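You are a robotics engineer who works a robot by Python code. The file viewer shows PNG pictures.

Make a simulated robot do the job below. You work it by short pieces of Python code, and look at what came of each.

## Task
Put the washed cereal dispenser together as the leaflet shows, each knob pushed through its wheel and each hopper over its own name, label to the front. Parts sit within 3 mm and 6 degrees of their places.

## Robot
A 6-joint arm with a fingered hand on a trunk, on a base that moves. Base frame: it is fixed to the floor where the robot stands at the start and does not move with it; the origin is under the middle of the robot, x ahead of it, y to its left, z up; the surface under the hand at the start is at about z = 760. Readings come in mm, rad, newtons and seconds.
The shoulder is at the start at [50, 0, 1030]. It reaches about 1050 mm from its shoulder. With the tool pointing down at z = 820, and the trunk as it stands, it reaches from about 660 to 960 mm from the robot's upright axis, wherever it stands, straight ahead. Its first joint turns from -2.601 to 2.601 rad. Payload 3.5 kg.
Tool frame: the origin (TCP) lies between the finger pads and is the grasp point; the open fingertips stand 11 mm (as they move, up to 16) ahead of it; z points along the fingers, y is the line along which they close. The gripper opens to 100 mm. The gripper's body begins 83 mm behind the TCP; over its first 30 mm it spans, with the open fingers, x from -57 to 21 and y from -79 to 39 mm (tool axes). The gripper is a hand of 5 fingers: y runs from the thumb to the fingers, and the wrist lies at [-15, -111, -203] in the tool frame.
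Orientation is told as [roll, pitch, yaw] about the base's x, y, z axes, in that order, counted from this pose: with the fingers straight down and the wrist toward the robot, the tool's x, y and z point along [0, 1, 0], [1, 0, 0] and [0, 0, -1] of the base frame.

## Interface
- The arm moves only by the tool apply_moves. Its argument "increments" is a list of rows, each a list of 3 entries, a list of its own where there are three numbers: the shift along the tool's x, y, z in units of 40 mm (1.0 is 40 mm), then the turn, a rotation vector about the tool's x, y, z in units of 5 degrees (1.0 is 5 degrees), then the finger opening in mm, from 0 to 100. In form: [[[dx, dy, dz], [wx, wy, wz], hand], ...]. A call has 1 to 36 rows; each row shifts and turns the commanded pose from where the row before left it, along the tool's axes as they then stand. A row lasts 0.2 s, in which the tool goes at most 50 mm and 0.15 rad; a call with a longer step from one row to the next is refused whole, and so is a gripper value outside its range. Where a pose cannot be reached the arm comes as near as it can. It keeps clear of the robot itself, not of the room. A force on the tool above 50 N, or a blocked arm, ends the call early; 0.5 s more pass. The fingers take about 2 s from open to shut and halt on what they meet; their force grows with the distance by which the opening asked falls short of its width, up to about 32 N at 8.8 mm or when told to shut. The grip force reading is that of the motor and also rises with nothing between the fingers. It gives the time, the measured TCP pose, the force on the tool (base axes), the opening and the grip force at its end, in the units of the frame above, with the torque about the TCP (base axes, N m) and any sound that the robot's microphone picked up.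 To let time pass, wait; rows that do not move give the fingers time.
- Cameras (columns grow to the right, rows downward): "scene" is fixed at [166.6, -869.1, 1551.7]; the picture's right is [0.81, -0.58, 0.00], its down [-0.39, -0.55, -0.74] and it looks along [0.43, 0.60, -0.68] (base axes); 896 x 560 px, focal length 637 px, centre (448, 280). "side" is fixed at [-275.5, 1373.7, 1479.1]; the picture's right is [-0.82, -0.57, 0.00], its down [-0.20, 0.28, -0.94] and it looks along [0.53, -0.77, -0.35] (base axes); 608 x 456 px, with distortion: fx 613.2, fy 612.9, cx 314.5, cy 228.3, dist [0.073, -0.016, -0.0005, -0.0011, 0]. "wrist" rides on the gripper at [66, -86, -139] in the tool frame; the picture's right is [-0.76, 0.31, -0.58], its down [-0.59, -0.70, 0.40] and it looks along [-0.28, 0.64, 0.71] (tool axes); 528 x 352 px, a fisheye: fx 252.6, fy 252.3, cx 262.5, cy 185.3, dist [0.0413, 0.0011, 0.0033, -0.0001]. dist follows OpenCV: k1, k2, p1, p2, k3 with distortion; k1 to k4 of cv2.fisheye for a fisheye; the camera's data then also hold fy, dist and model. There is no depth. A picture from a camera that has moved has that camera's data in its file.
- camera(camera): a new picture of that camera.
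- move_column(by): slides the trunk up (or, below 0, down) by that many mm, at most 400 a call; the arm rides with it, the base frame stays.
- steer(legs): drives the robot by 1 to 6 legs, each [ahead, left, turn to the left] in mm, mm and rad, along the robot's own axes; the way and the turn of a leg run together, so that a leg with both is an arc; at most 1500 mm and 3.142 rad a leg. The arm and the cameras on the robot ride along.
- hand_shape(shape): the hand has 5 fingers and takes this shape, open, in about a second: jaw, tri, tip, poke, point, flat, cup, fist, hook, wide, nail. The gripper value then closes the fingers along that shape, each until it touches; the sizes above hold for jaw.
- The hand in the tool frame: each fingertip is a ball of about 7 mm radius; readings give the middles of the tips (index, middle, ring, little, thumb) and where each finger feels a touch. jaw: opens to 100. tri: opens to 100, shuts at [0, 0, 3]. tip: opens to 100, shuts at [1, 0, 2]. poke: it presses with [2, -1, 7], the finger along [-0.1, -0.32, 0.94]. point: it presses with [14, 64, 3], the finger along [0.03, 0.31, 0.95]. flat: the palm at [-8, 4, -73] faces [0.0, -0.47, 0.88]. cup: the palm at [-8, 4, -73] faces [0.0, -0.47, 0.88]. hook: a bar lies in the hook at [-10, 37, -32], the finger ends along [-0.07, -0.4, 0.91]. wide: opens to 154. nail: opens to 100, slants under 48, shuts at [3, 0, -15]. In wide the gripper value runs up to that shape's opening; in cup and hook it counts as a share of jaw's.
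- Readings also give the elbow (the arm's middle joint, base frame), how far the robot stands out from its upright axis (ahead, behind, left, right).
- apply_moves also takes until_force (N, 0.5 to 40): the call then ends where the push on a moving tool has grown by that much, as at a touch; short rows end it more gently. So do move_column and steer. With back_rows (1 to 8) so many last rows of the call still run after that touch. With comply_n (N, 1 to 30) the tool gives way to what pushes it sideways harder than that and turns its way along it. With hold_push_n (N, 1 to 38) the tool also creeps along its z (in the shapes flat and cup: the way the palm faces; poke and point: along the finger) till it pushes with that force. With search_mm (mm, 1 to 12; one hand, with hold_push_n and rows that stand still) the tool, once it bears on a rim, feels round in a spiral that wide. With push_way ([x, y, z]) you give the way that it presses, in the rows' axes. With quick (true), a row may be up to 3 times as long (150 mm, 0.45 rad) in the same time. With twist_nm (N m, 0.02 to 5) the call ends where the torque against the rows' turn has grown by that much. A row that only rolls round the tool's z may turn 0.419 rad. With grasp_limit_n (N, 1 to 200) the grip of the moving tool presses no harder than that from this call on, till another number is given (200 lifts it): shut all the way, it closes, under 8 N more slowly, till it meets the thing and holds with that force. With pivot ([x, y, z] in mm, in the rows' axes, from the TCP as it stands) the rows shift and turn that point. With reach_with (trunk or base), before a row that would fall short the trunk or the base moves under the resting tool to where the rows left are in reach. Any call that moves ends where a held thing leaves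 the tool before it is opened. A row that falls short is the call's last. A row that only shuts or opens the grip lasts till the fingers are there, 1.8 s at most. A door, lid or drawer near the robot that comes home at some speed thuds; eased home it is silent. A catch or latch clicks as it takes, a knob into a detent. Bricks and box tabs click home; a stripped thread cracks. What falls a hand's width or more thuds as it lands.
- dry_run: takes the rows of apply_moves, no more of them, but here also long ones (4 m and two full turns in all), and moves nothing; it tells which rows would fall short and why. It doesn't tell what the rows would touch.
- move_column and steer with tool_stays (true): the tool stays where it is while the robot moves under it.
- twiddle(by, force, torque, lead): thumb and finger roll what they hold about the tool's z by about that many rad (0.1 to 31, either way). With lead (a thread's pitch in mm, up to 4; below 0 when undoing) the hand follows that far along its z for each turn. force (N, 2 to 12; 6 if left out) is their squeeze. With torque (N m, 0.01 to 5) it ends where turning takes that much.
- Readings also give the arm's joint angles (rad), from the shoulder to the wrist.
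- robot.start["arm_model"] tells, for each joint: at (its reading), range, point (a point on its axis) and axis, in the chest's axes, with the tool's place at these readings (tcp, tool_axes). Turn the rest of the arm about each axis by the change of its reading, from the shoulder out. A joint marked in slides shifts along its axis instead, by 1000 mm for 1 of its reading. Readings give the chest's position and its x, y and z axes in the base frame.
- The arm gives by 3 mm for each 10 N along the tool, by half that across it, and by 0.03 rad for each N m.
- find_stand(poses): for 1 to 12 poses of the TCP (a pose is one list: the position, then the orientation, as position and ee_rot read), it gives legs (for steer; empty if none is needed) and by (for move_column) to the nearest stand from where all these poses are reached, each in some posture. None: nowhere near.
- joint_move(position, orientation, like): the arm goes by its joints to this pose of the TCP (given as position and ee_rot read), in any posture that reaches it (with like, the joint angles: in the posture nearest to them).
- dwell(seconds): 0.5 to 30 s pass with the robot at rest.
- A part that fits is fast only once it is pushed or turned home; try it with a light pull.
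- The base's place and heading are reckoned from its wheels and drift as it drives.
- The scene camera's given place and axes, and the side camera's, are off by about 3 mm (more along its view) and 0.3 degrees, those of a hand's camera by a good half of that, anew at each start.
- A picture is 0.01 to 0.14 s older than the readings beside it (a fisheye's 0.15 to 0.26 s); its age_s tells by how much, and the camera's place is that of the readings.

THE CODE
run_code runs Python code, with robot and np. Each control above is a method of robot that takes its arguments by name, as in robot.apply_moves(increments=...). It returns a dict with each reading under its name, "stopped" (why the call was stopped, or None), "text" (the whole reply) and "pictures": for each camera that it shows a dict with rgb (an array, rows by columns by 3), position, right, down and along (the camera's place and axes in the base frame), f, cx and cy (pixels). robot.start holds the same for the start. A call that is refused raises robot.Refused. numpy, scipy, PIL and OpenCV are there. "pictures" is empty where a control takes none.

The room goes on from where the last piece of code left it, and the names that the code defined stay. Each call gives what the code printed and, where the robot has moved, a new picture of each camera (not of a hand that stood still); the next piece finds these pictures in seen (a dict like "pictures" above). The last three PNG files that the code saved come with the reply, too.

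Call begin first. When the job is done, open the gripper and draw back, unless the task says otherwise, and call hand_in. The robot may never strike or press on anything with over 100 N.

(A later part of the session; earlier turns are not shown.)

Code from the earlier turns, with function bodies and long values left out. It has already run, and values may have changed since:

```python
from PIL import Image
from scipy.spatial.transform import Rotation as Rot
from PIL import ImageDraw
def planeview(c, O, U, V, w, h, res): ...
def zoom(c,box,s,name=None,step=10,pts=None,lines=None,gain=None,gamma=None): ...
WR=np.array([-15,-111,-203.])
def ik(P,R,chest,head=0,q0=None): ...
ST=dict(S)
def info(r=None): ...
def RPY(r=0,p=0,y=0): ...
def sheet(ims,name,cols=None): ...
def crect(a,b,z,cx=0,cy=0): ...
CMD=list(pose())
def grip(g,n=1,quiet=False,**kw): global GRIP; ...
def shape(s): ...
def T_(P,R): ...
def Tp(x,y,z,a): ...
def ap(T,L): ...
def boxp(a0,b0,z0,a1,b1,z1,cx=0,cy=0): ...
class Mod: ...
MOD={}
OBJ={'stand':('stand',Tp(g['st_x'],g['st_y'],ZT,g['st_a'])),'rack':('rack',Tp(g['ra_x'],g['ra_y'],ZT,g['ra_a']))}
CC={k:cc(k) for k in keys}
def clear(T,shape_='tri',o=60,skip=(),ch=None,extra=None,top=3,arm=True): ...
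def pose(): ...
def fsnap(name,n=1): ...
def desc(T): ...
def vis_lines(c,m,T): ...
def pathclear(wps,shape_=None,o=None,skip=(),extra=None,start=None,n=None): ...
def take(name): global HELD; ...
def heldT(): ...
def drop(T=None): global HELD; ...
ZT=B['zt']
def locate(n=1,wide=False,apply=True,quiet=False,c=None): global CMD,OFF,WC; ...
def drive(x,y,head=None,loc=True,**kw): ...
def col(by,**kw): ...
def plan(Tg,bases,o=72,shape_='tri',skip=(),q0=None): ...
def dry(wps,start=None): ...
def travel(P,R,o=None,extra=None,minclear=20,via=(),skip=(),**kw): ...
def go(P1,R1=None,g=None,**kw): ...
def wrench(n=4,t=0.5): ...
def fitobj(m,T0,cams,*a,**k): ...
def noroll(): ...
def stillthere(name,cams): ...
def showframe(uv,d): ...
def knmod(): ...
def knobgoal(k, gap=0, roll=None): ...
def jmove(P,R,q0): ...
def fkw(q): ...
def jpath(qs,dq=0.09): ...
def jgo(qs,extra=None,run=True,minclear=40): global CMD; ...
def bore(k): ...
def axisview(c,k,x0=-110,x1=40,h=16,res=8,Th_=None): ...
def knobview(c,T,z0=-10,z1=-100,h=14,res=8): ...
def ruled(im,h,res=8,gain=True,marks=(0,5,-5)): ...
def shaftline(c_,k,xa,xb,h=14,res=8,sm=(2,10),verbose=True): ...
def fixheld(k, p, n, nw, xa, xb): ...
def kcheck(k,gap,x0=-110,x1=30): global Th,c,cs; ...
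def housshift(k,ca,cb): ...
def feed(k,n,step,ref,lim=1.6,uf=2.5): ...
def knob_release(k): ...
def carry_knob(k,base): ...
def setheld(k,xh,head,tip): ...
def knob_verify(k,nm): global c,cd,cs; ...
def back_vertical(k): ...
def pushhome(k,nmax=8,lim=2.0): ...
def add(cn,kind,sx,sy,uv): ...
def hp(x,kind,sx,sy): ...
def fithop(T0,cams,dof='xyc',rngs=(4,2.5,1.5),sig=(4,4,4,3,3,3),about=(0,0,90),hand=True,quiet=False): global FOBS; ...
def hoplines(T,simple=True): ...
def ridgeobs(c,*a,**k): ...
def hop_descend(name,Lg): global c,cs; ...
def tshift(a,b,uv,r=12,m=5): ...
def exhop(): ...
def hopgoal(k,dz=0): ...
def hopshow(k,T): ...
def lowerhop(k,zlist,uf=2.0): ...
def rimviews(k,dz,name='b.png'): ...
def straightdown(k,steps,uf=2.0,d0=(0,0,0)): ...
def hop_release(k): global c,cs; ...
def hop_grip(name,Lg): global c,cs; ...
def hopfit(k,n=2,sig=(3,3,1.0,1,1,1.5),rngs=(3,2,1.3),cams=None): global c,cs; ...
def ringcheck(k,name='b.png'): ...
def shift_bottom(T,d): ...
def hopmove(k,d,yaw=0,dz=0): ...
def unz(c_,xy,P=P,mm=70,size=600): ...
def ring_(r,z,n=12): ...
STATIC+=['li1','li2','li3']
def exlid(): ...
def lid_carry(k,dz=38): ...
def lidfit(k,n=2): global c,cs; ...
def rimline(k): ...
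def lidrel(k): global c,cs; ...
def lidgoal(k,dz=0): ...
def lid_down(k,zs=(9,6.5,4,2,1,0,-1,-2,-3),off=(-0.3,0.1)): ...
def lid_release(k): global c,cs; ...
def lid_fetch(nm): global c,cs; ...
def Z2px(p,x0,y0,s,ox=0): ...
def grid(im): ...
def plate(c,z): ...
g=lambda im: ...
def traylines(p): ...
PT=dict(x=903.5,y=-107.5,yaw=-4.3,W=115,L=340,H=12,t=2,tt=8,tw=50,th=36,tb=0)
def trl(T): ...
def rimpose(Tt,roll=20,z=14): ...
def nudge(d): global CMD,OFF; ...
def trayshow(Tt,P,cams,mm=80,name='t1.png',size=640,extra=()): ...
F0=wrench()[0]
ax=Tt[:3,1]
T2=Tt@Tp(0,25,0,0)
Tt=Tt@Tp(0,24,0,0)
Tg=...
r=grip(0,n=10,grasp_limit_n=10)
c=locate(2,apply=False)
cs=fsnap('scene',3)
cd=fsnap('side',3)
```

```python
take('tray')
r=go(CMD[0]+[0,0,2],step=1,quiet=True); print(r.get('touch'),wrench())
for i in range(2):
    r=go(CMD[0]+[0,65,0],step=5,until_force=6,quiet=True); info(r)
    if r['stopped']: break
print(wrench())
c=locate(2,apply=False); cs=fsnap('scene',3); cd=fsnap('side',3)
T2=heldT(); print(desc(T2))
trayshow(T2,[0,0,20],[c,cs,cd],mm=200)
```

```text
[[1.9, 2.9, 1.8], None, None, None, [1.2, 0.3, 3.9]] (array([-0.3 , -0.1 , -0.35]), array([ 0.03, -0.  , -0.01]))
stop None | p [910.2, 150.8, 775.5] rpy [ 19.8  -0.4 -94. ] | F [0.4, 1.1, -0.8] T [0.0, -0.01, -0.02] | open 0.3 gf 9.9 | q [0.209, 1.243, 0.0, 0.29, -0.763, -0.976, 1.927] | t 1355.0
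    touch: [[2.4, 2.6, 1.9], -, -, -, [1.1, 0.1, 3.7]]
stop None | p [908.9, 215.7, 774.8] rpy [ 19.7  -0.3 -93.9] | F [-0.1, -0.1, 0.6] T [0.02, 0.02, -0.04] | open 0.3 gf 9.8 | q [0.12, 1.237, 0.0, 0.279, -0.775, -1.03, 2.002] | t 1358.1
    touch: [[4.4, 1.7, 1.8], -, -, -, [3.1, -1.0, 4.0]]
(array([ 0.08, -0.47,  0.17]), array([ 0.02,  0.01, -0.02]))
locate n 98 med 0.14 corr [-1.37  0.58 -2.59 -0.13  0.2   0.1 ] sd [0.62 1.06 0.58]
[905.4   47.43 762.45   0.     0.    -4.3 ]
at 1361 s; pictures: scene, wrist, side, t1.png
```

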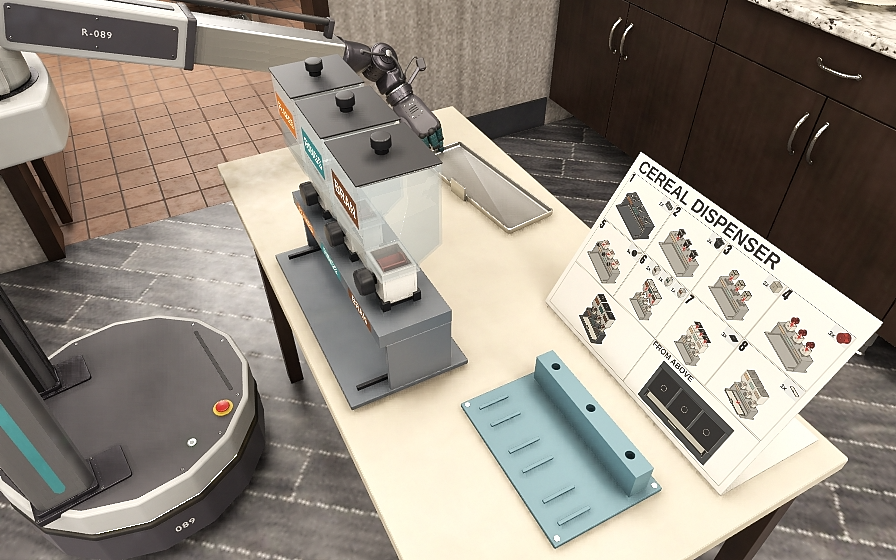

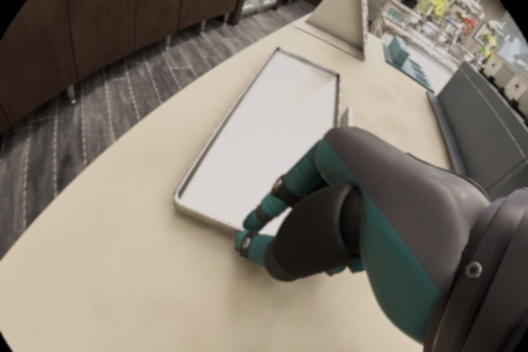

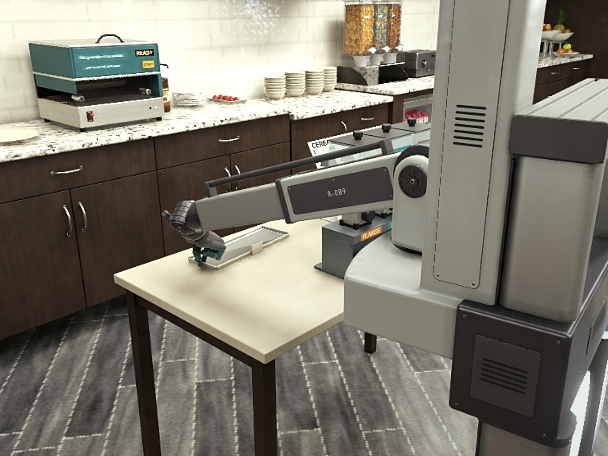

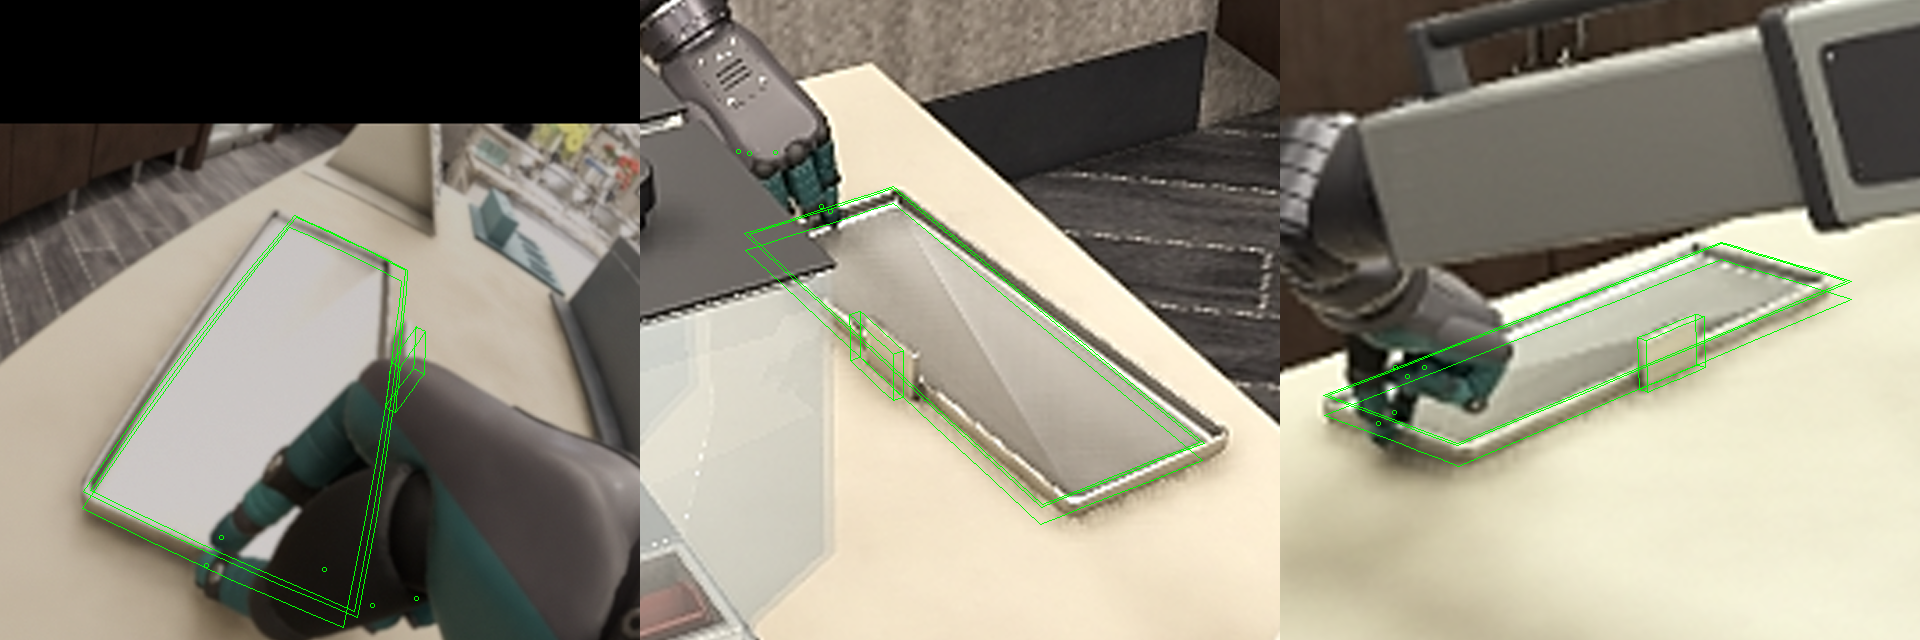

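```python
c=locate(2)
r=go(CMD[0]+[0,0,2],step=1,quiet=True)
for i in range(2):
    r=go(CMD[0]+[-5,70,0.8],step=5,until_force=6,quiet=True); info(r)
    if r['stopped']: break
print(wrench())
c=locate(2); cs=fsnap('scene',3); cd=fsnap('side',3)
tip=ap(T_(*CMD),[3,1,3]); print(tip-[0,0,ZT])
T2=Tp(tip[0],tip[1],ZT,1.5)@Tp(-3,-169,0,0); print(desc(T2))
trayshow(T2,[0,0,20],[c,cs,cd],mm=200)
```

```text
locate n 99 med 0.14 corr [-1.37  0.58 -2.6  -0.13  0.2   0.1 ] sd [0.62 1.06 0.58]
stop None | p [903.9, 285.2, 778.0] rpy [ 19.9  -0.5 -93.9] | F [0.7, -0.3, -2.0] T [0.01, 0.02, 0.0] | open 0.3 gf 10.2 | q [0.023, 1.237, 0.0, 0.272, -0.778, -1.094, 2.079] | t 1365.5
    touch: [[4.3, 2.2, 2.0], -, -, -, [2.8, -1.2, 4.1]]
stop None | p [897.7, 355.5, 778.7] rpy [ 19.9  -0.5 -93.9] | F [0.1, 1.3, -2.3] T [0.01, 0.01, 0.02] | open 0.3 gf 9.9 | q [-0.075, 1.237, 0.0, 0.269, -0.778, -1.161, 2.15] | t 1369.0
    touch: [[1.9, 3.0, 1.8], -, -, -, [2.2, 0.2, 3.7]]
(array([ 0.,  1., -2.]), array([-0.  , -0.01,  0.01]))
locate n 117 med 0.19 corr [ 0.63 -0.37  0.45 -0.08  0.01  0.  ] sd [0.71 1.09 0.55]
[910.01 354.76  16.15]
[911.44 185.74 760.45   0.     0.     1.5 ]
at 1372 s; pictures: scene, wrist, side, t1.png
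```

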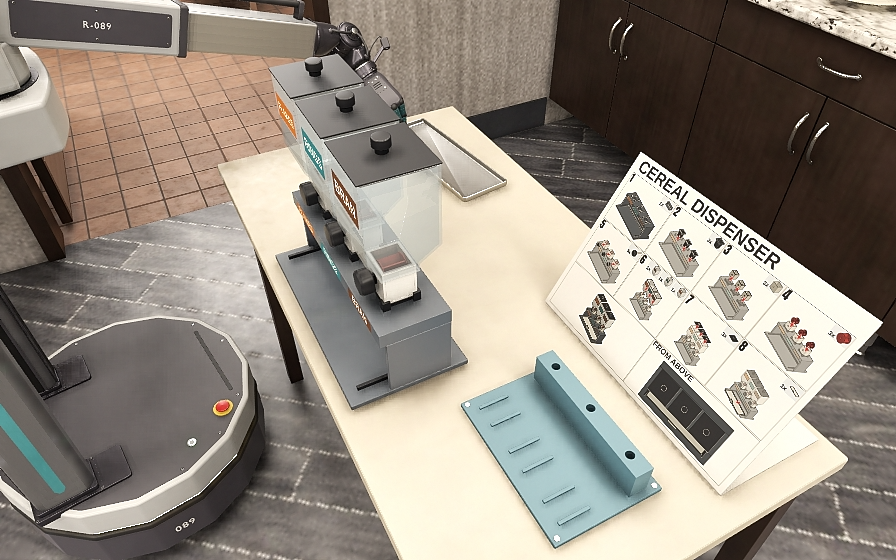

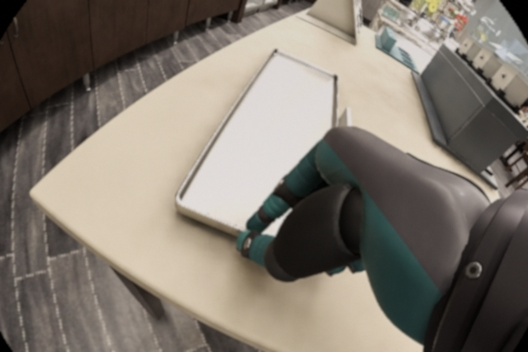

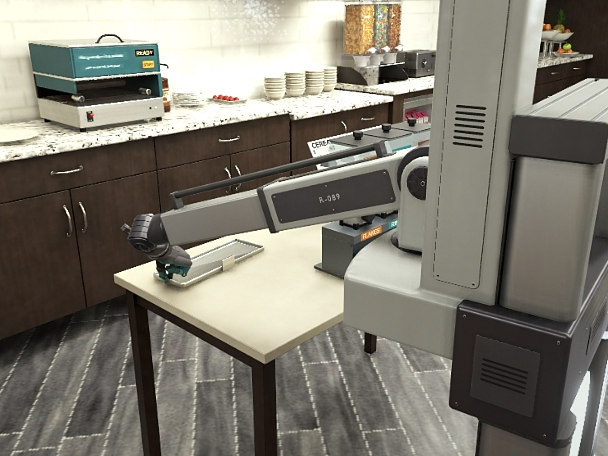

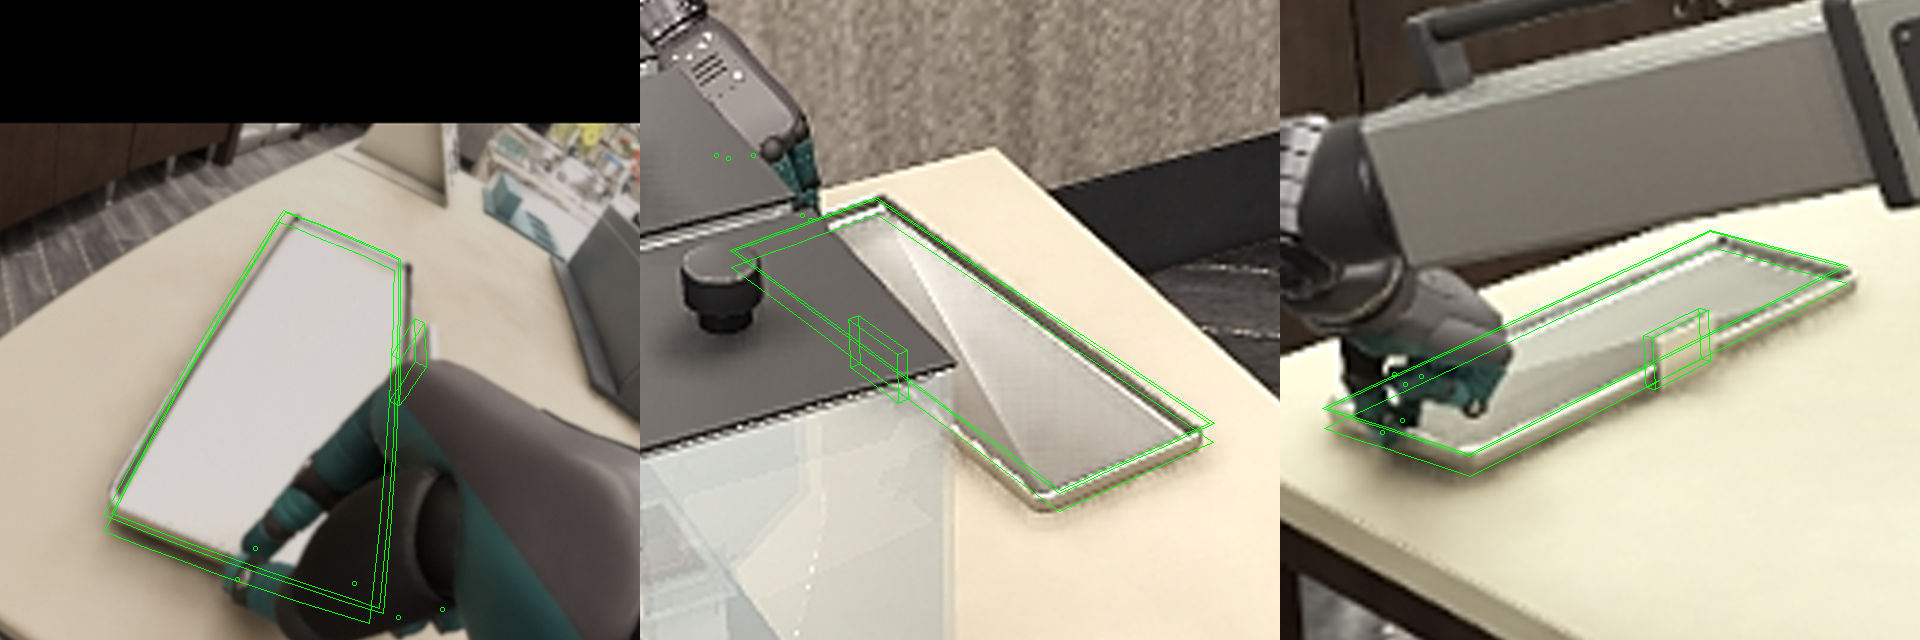

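```python
for i in range(4):
    r=go(CMD[0]+[0,0,-1.5],step=1.5,until_force=3,quiet=True); F=wrench(3)[0]; print(F.round(1),round(pose()[0][2]-ZT,1))
    if F[2]>-0.6: break
drop(Tp(908,185,ZT,0))
r=grip(24,n=4)
r=go(CMD[0]+[0,0,20],step=6,until_force=3,quiet=True); info(r)
r=go(CMD[0]+[0,0,60],step=15,quiet=True)
c=locate(2); cs=fsnap('scene',4); cd=fsnap('side',4)
T2=fitobj('tray',OBJ['tray'][1],[c,cs,cd],'xyc',rngs=(4,3,2,1.2),skip=['tray']); OBJ['tray']=('tray',T2); print(desc(T2))
trayshow(T2,[0,0,20],[c,cs,cd],mm=200)
```

```text
[ 0.3  0.1 -1.2] 15.8
[ 0.3 -0.1 -1.4] 15.1
[-0.1 -0.5 -1.5] 14.2
[0.5 0.5 1.7] 13.1
stop None | p [897.9, 354.8, 773.2] rpy [ 19.8  -0.6 -93.9] | F [0.3, -0.7, 3.1] T [-0.09, 0.0, 0.02] | open 24.2 gf 0.0 | q [-0.075, 1.232, 0.0, 0.271, -0.784, -1.157, 2.157] | t 1382.3
    touch: [[-6.3, 24.2, 10.3], -, -, -, -]
   tips [[-0.1, 20.8, 4.2], [-8.4, -10.9, -33.5], [-23.7, -16.8, -40.5], [-32.7, -14.9, -49.2], [0.3, -19.8, 2.8]]
stop None | p [899.1, 355.6, 793.8] rpy [ 19.8  -0.5 -93.9] | F [0.3, -1.1, 0.3] T [0.01, 0.01, 0.01] | open 23.6 gf 0.1 | q [-0.077, 1.257, 0.0, 0.265, -0.773, -1.175, 2.138] | t 1384.0
locate n 102 med 0.12 corr [ 1.06 -0.18  0.47 -0.02 -0.02 -0.05] sd [0.69 1.07 0.6 ]
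fit tray d [-1.41  0.07  0.    0.    0.   -0.42] sd [0.27 0.29 0.15] [(40, 0.2), (59, 0.36), (80, 0.66)]
[906.59 185.07 760.45   0.     0.    -0.42]
at 1386 s; pictures: scene, wrist, side, t1.png
```

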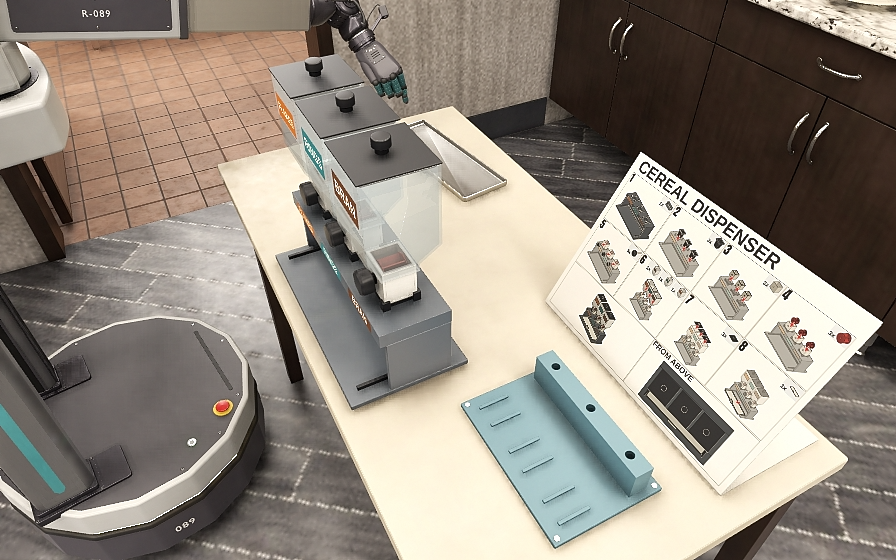

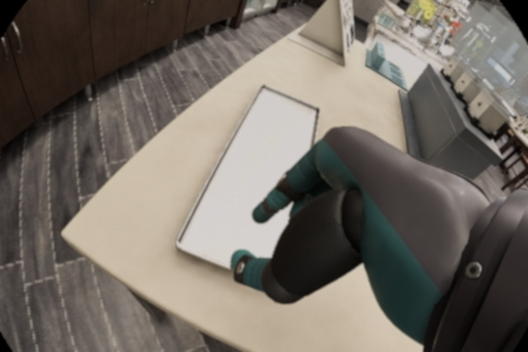

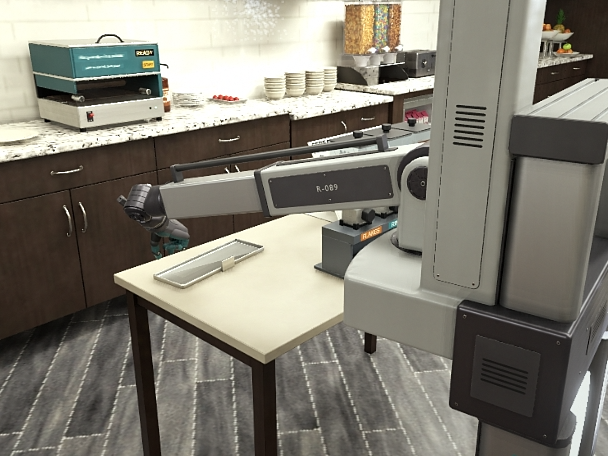

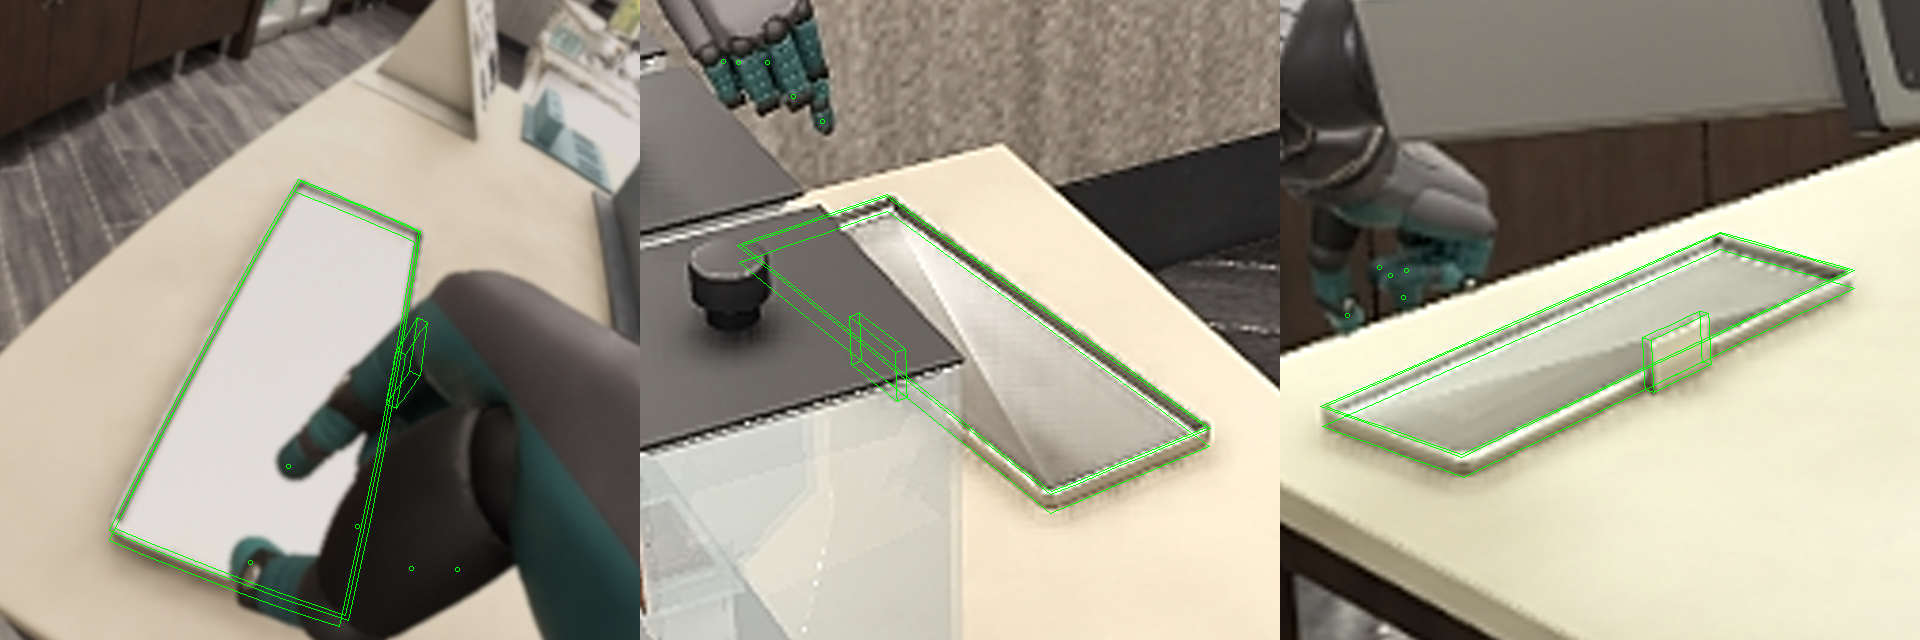

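```python
Tt=OBJ['tray'][1]
def tabgrip(pitch=20,zm=21):
    R=Rot.from_euler('y',-pitch,degrees=True).as_matrix()@RPY(0,0,0)
    return T_(np.array([-61.1,0,zm])-R@np.array([0,-1.3,3.5]),R)
S=OBJ['stand'][1]
TRG=lambda dx=0,dz=0,dy=0: S@Tp(-27.5+dx,dy,13.8+dz,0)
# collision model of the stand as separate boxes
MOD['standb']=Mod([crect(115,400,141,2.5,0)],[boxp(200,400,0,200,400,13.8,-10,0),boxp(115,400,119,115,400,141,2.5,0),boxp(105,20,0,105,20,120,7.5,190),boxp(105,20,0,105,20,120,7.5,-190),boxp(25,400,0,25,400,120,47.5,0)])
OBJ['standb']=('standb',S)
for pitch in (15,20,25):
    Lg=tabgrip(pitch); Tg=Tt@Lg; print(pitch,'wrist',ap(Tg,WR).round(),Tg[:3,2].round(2))
    plan(Tg,[(-90,330,1)],o=30,skip=['tray','stand'])
    for T in (TRG(),TRG(-95,30)):
        Tg=T@Lg
        for o in (8,30):
            q,ok=ik(Tg[:3,3],Tg[:3,:3],np.array([-345,60,1208]),0); print('   ',o,q,ok,clear(Tg,'tri',o,skip=['tray','stand','table'],ch=(np.array([-345,60,1208]),0),top=3))
del OBJ['standb']
```

```text
15 wrist [686. 172. 953.] [ 0.26 -0.   -0.97]
(-90, 330, 1) [ 0.23  1.24  0.    0.31  0.46 -0.38 -0.56] True [(8.5, 'table', [0, -22, 3]), (78.0, 'hopf', [25, -278, -318])]
    8 [ 0.3   1.18  0.    0.16  0.43 -0.31 -0.51] True [(10.9, 'standb', [10, 32, -63]), (46.4, 'sp2', [11, 31, -69]), (50.9, 'hs2', [-7, 29, -76])]
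    30 [ 0.3   1.18  0.    0.16  0.43 -0.31 -0.51] True [(7.8, 'standb', [-7, 36, -63]), (44.0, 'sp2', [10, 36, -63]), (49.4, 'hs2', [-7, 33, -69])]
    8 [ 0.33  1.17  0.    0.06  0.52 -0.31 -0.62] True [(74.4, 'standb', [8, 12, 4]), (122.5, 'sp2', [10, 38, -38]), (125.2, 'hs2', [-8, 38, -38])]
    30 [ 0.33  1.17  0.    0.06  0.52 -0.31 -0.62] True [(68.8, 'standb', [8, 22, 4]), (115.1, 'sp2', [10, 46, -38]), (117.7, 'hs2', [-8, 46, -38])]
20 wrist [672. 172. 938.] [ 0.34 -0.   -0.94]
(-90, 330, 1) [ 0.24  1.21  0.    0.3   0.67 -0.29 -0.77] True [(6.7, 'table', [0, -22, 3]), (79.4, 'standb', [-15, -111, -203])]
    8 [ 0.31  1.16  0.    0.16  0.7  -0.22 -0.78] True [(10.5, 'standb', [0, -12, 3]), (51.8, 'sp2', [10, 32, -63]), (56.8, 'hs2', [-7, 31, -69])]
    30 [ 0.31  1.16  0.    0.16  0.7  -0.22 -0.78] True [(6.7, 'standb', [0, -23, 3]), (47.9, 'sp2', [10, 38, -57]), (53.9, 'hs2', [-7, 38, -57])]
    8 [ 0.34  1.14  0.    0.06 -2.3   0.22  2.2 ] True [(75.3, 'standb', [9, 12, 4]), (126.5, 'sp2', [10, 38, -38]), (129.0, 'hs2', [-8, 38, -38])]
    30 [ 0.34  1.14  0.    0.06 -2.3   0.22  2.2 ] True [(70.7, 'standb', [9, 22, 4]), (119.2, 'sp2', [10, 46, -38]), (121.6, 'hs2', [-8, 46, -38])]
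25 wrist [659. 172. 922.] [ 0.42 -0.   -0.91]
(-90, 330, 1) [ 0.24  1.19  0.    0.29 -2.11  0.22  2.02] True [(5.0, 'table', [0, -22, 3]), (70.7, 'standb', [-15, -111, -203])]
    8 [ 0.31  1.12  0.    0.15 -1.88  0.16  1.8 ] True [(9.6, 'standb', [0, -12, 3]), (56.4, 'sp2', [10, 35, -51]), (61.9, 'hs2', [-7, 34, -57])]
    30 [ 0.31  1.12  0.    0.15 -1.88  0.16  1.8 ] True [(5.0, 'standb', [0, -22, 3]), (50.9, 'sp2', [10, 43, -44]), (57.3, 'hs2', [-8, 41, -51])]
    8 [ 0.34  1.1   0.    0.05 -1.71  0.18  1.62] True [(76.3, 'standb', [8, 12, 4]), (130.8, 'sp2', [10, 38, -38]), (133.2, 'hs2', [-8, 38, -38])]
    30 [ 0.34  1.1   0.    0.05 -1.71  0.18  1.62] True [(72.7, 'standb', [8, 23, 3]), (123.7, 'sp2', [10, 46, -38]), (125.9, 'hs2', [-8, 46, -38])]
at 1386 s; pictures: none, as the robot has not moved
```

```python
Lg=tabgrip(18); Tg=Tt@Lg; R=Tg[:3,:3]
wps=[(CMD[0]+[-20,-20,120],CMD[1]),(np.array([900,330,1080.]),RPY(0,0,-40)),(np.array([930,300,1080.]),R)]
print(dry(wps))
r=travel(*wps[-1],o=30,via=wps[:-1],minclear=40); info(r)
shape('tri'); GRIP=100; grip(32,n=2)
r=drive(-90,330,loc=False,until_force=15)
r=col(-150)
```

```text
every row is in reach
stop None | p [922.6, 297.8, 1079.8] rpy [ -0.2 -18.1  -0.1] | F [1.0, 0.1, -0.8] T [-0.02, 0.01, -0.01] | open 26.4 gf 0.0 | q [0.208, 1.616, 0.0, 0.166, 0.232, -0.675, -0.288] | t 1391.4
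tri 98.0 [[8.2, 54.6, 0.0], [-8.4, 53.0, 4.1], [-23.9, -17.4, -41.1], [-32.7, -14.9, -49.2], [-0.1, -57.5, 2.4]]
stop None | p [922.5, 297.8, 1079.8] rpy [  0.  -18.1  -0.3] | F [0.5, 0.1, 0.4] T [-0.02, 0.02, -0.01] | open 32.5 gf 0.1 | q [0.208, 1.616, 0.0, 0.166, 0.23, -0.675, -0.284] | t 1394.5
   tips [[9.7, 21.9, 3.9], [-9.4, 23.0, 4.4], [-23.9, -17.4, -41.1], [-32.4, -16.0, -48.8], [0.0, -22.9, 2.9]]
stop None | p [759.5, 219.1, 1078.7] rpy [ -0.2 -18.2  -0.3] | F [0.4, -0.1, -0.8] T [0.0, -0.02, -0.02] | open 32.5 gf 0.1 | q [0.208, 1.614, 0.0, 0.166, 0.232, -0.675, -0.286] | t 1398.7
   base [-85.76 328.76   1.05]
stop None | p [760.3, 218.9, 930.1] rpy [ -0.2 -18.2  -0.3] | F [0.6, 0.5, -0.4] T [0.0, 0.0, 0.01] | open 32.5 gf 0.0 | q [0.209, 1.616, 0.0, 0.166, 0.232, -0.675, -0.286] | t 1401.1
   chest [-93.0, 323.3, 1058.1]
at 1401 s; pictures: scene, wrist, side
```

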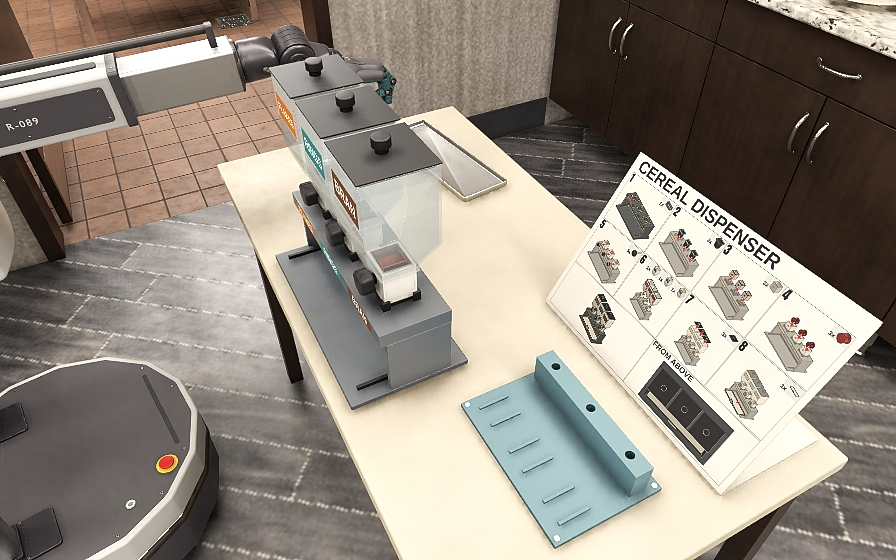

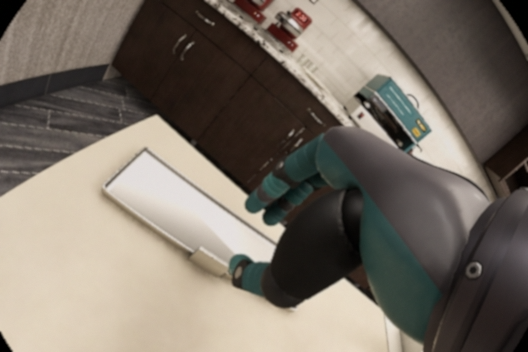

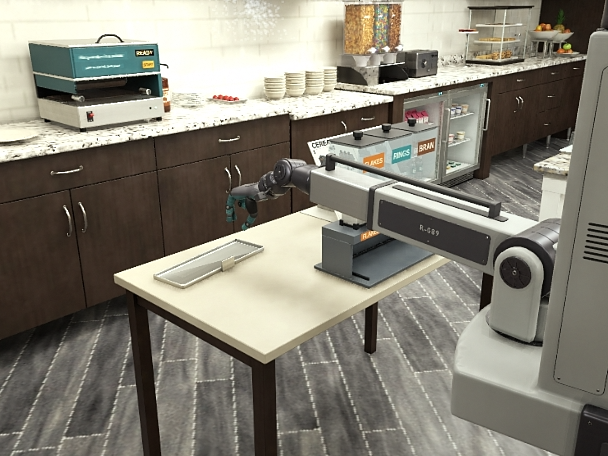

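```python
c=locate(2,wide=True); STATIC.append('tray'); c=locate(2,wide=True); CC['ty2']=c
Tg=Tt@Lg; R=Tg[:3,:3]
trayshow(Tt,[-30,60,10],[c],mm=130,name='t2.png',size=900)
wp=[(Tg[:3,3]+[0,0,100],R),(Tg[:3,3]+[0,0,35],R)]
print(pathclear(wp,o=32,skip=['tray','table']),dry(wp+[(Tg[:3,3],R)]))
r=travel(*wp[-1],o=32,via=wp[:1],minclear=10,step=15); info(r)
c=locate(2,wide=True); cs=fsnap('scene',3); cd=fsnap('side',3); CC['ty3']=c
print('tips in tray frame',ap(np.linalg.inv(Tt)@T_(*CMD),np.array(ST['fingertips'])[[0,1,4]]).round(1))
trayshow(Tt,[-60,0,30],[c,cd],mm=70,size=900)
```

```text
locate n 48 med 0.05 corr [-7.    0.28 -0.45  0.01  0.06 -0.12] sd [2.35 0.95 0.69]
locate n 68 med 0.13 corr [ 1.12  0.18 -0.18 -0.04  0.03  0.07] sd [1.29 0.93 0.67]
(59.7, 'hopf', [-15, -111, -203], array([836., 189., 890.])) every row is in reach
stop None | p [843.0, 185.7, 819.9] rpy [ -0.1 -18.2  -0.4] | F [0.0, -0.3, 0.2] T [0.04, 0.0, 0.0] | open 32.5 gf 0.1 | q [0.234, 1.461, 0.0, 0.258, 0.33, -0.534, -0.405] | t 1405.0
locate n 65 med 0.24 corr [-0.98  0.87 -0.67 -0.22 -0.1  -0.54] sd [1.2  0.78 0.6 ]
tips in tray frame [[-39.8  10.4  62.1]
 [-38.8  -8.7  62.1]
 [-83.8   1.1  48.5]]
at 1406 s; pictures: scene, wrist, side, t2.png, t1.png
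```

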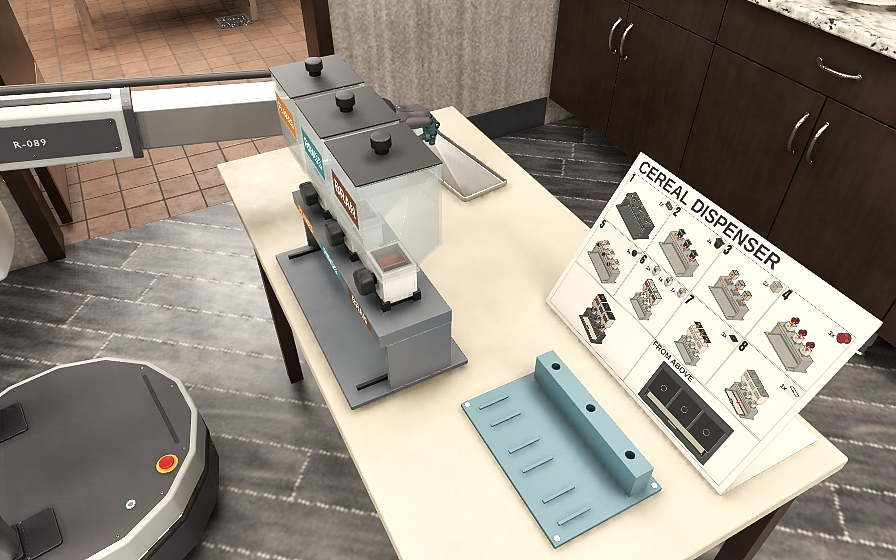

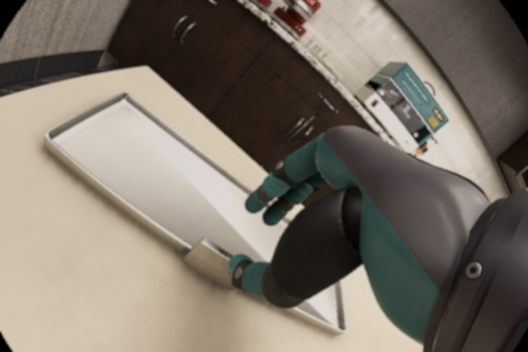

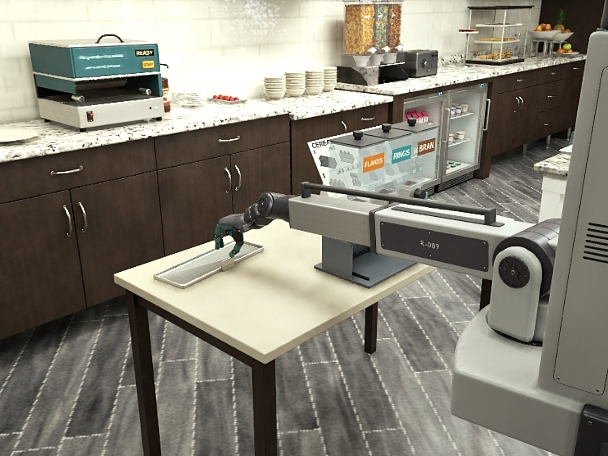

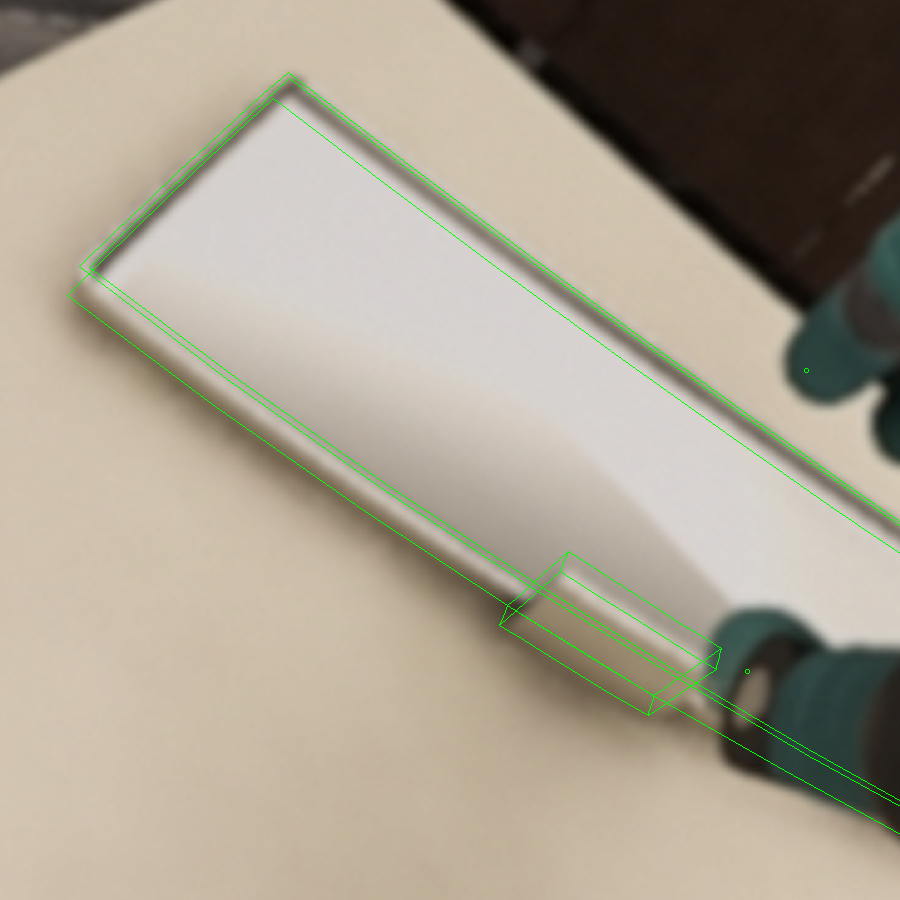

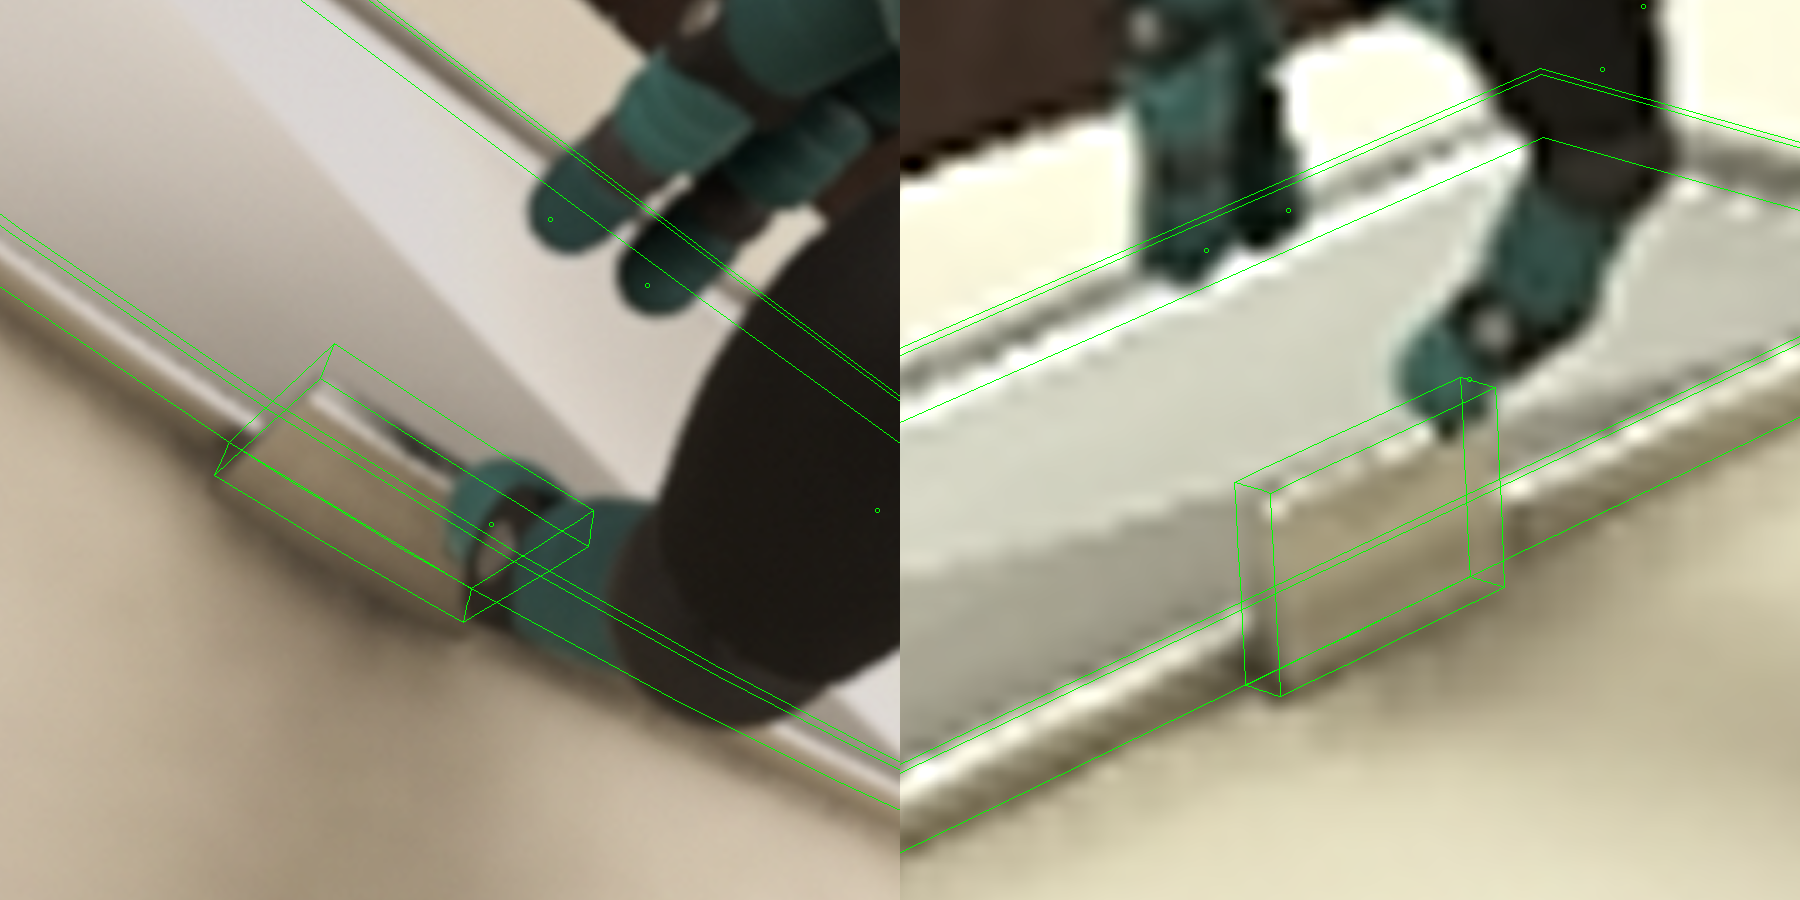

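```python
PT.update(th=32,tt=6.5,H=12)
L=trl(Tt)+vis_lines(c,*OBJ['table'])
sheet([zoom(c,(30,55,370,345),2.8,step=20,lines=L),zoom(c,(30,55,370,345),2.8,step=20,gain=True)],'t1.png',2)
```

```text
at 1406 s; pictures: t1.png
```

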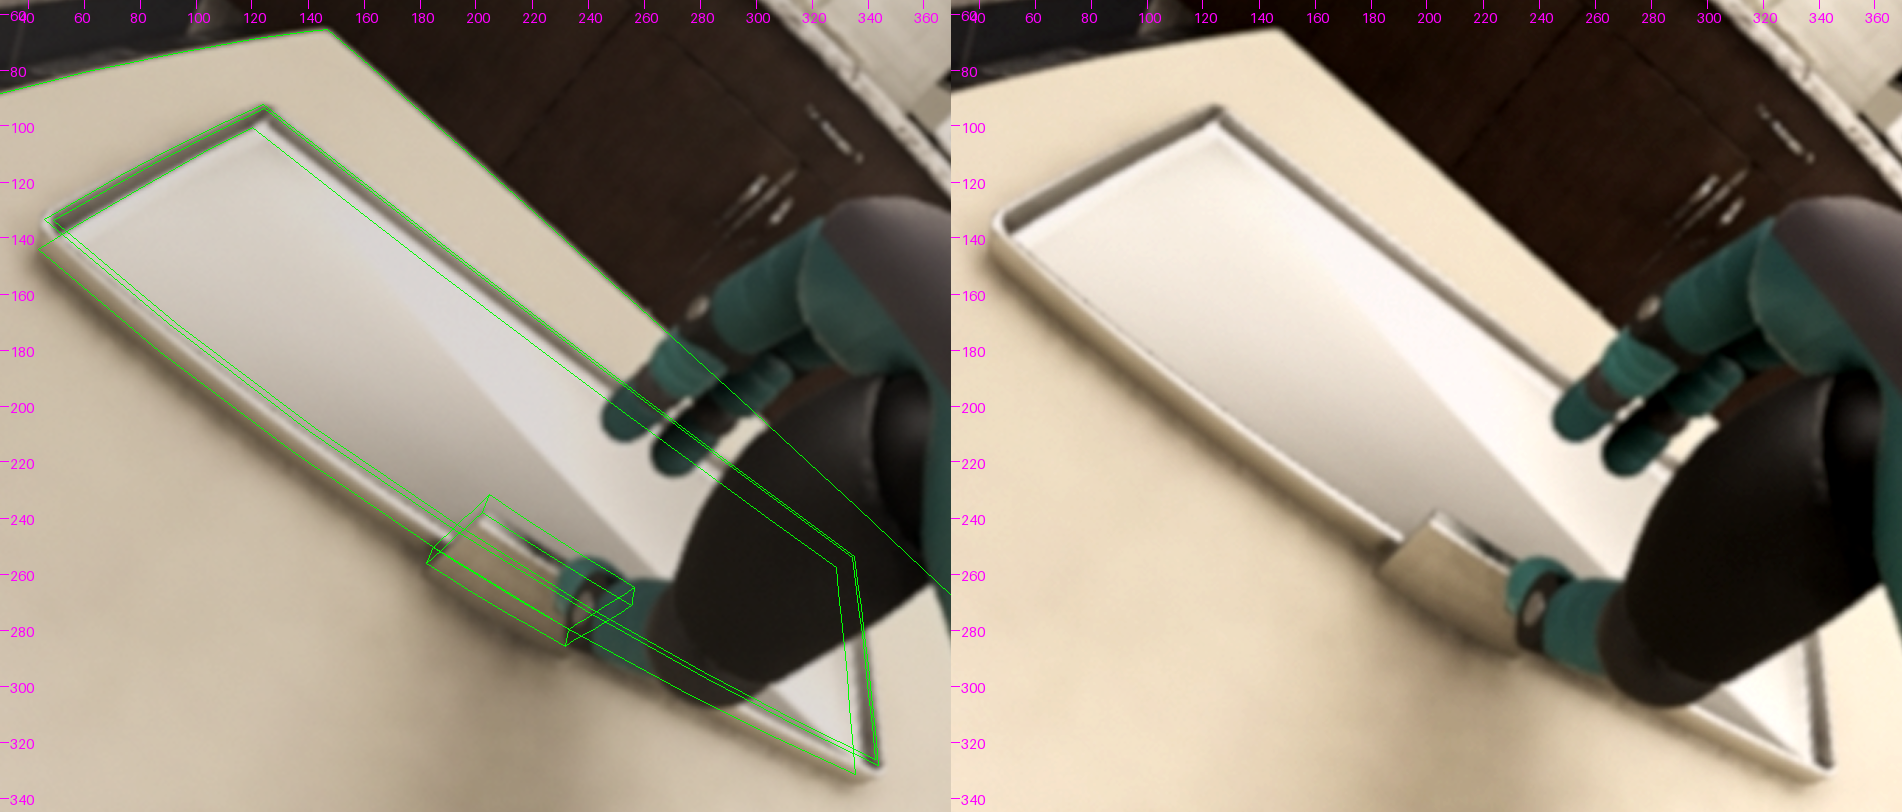

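```python
T0=Tp(903.6,-106.5,ZT,-4.3)
def trayplan(cam,T,z=12,res=4.5,y0=190,y1=-190):
    im=planeview(cam,ap(T,[75,y0,z]),-T[:3,1],-T[:3,0],y0-y1,155,res); lo,hi=np.percentile(im,[1,99]); im=np.clip((im-lo)/(hi-lo)*255,0,255).astype(np.uint8)
    I=Image.fromarray(im); d=ImageDraw.Draw(I)
    for x in (-65,-60,-55,55,60):
        v=(75-x)*res
        for u in range(0,I.width,150): d.line([(u,v),(u+14,v)],fill=(255,0,255) if abs(x)==60 else (0,200,0))
    for y in (-175,-170,-165,165,170,175,25,-25):
        u=(y0-y)*res
        for v in range(0,I.height,100): d.line([(u,v),(u,v+14)],fill=(255,0,255) if abs(y)==170 else (0,200,0))
    return I
sheet([trayplan(CC['ty3'],Tt),trayplan(CC['tr2'],T0)],'t1.png',1)
sheet([trayplan(CC['sc_l'],T0),trayplan(CC['ty2'],Tt)],'t2.png',1)
```

```text
at 1406 s; pictures: t1.png, t2.png
```

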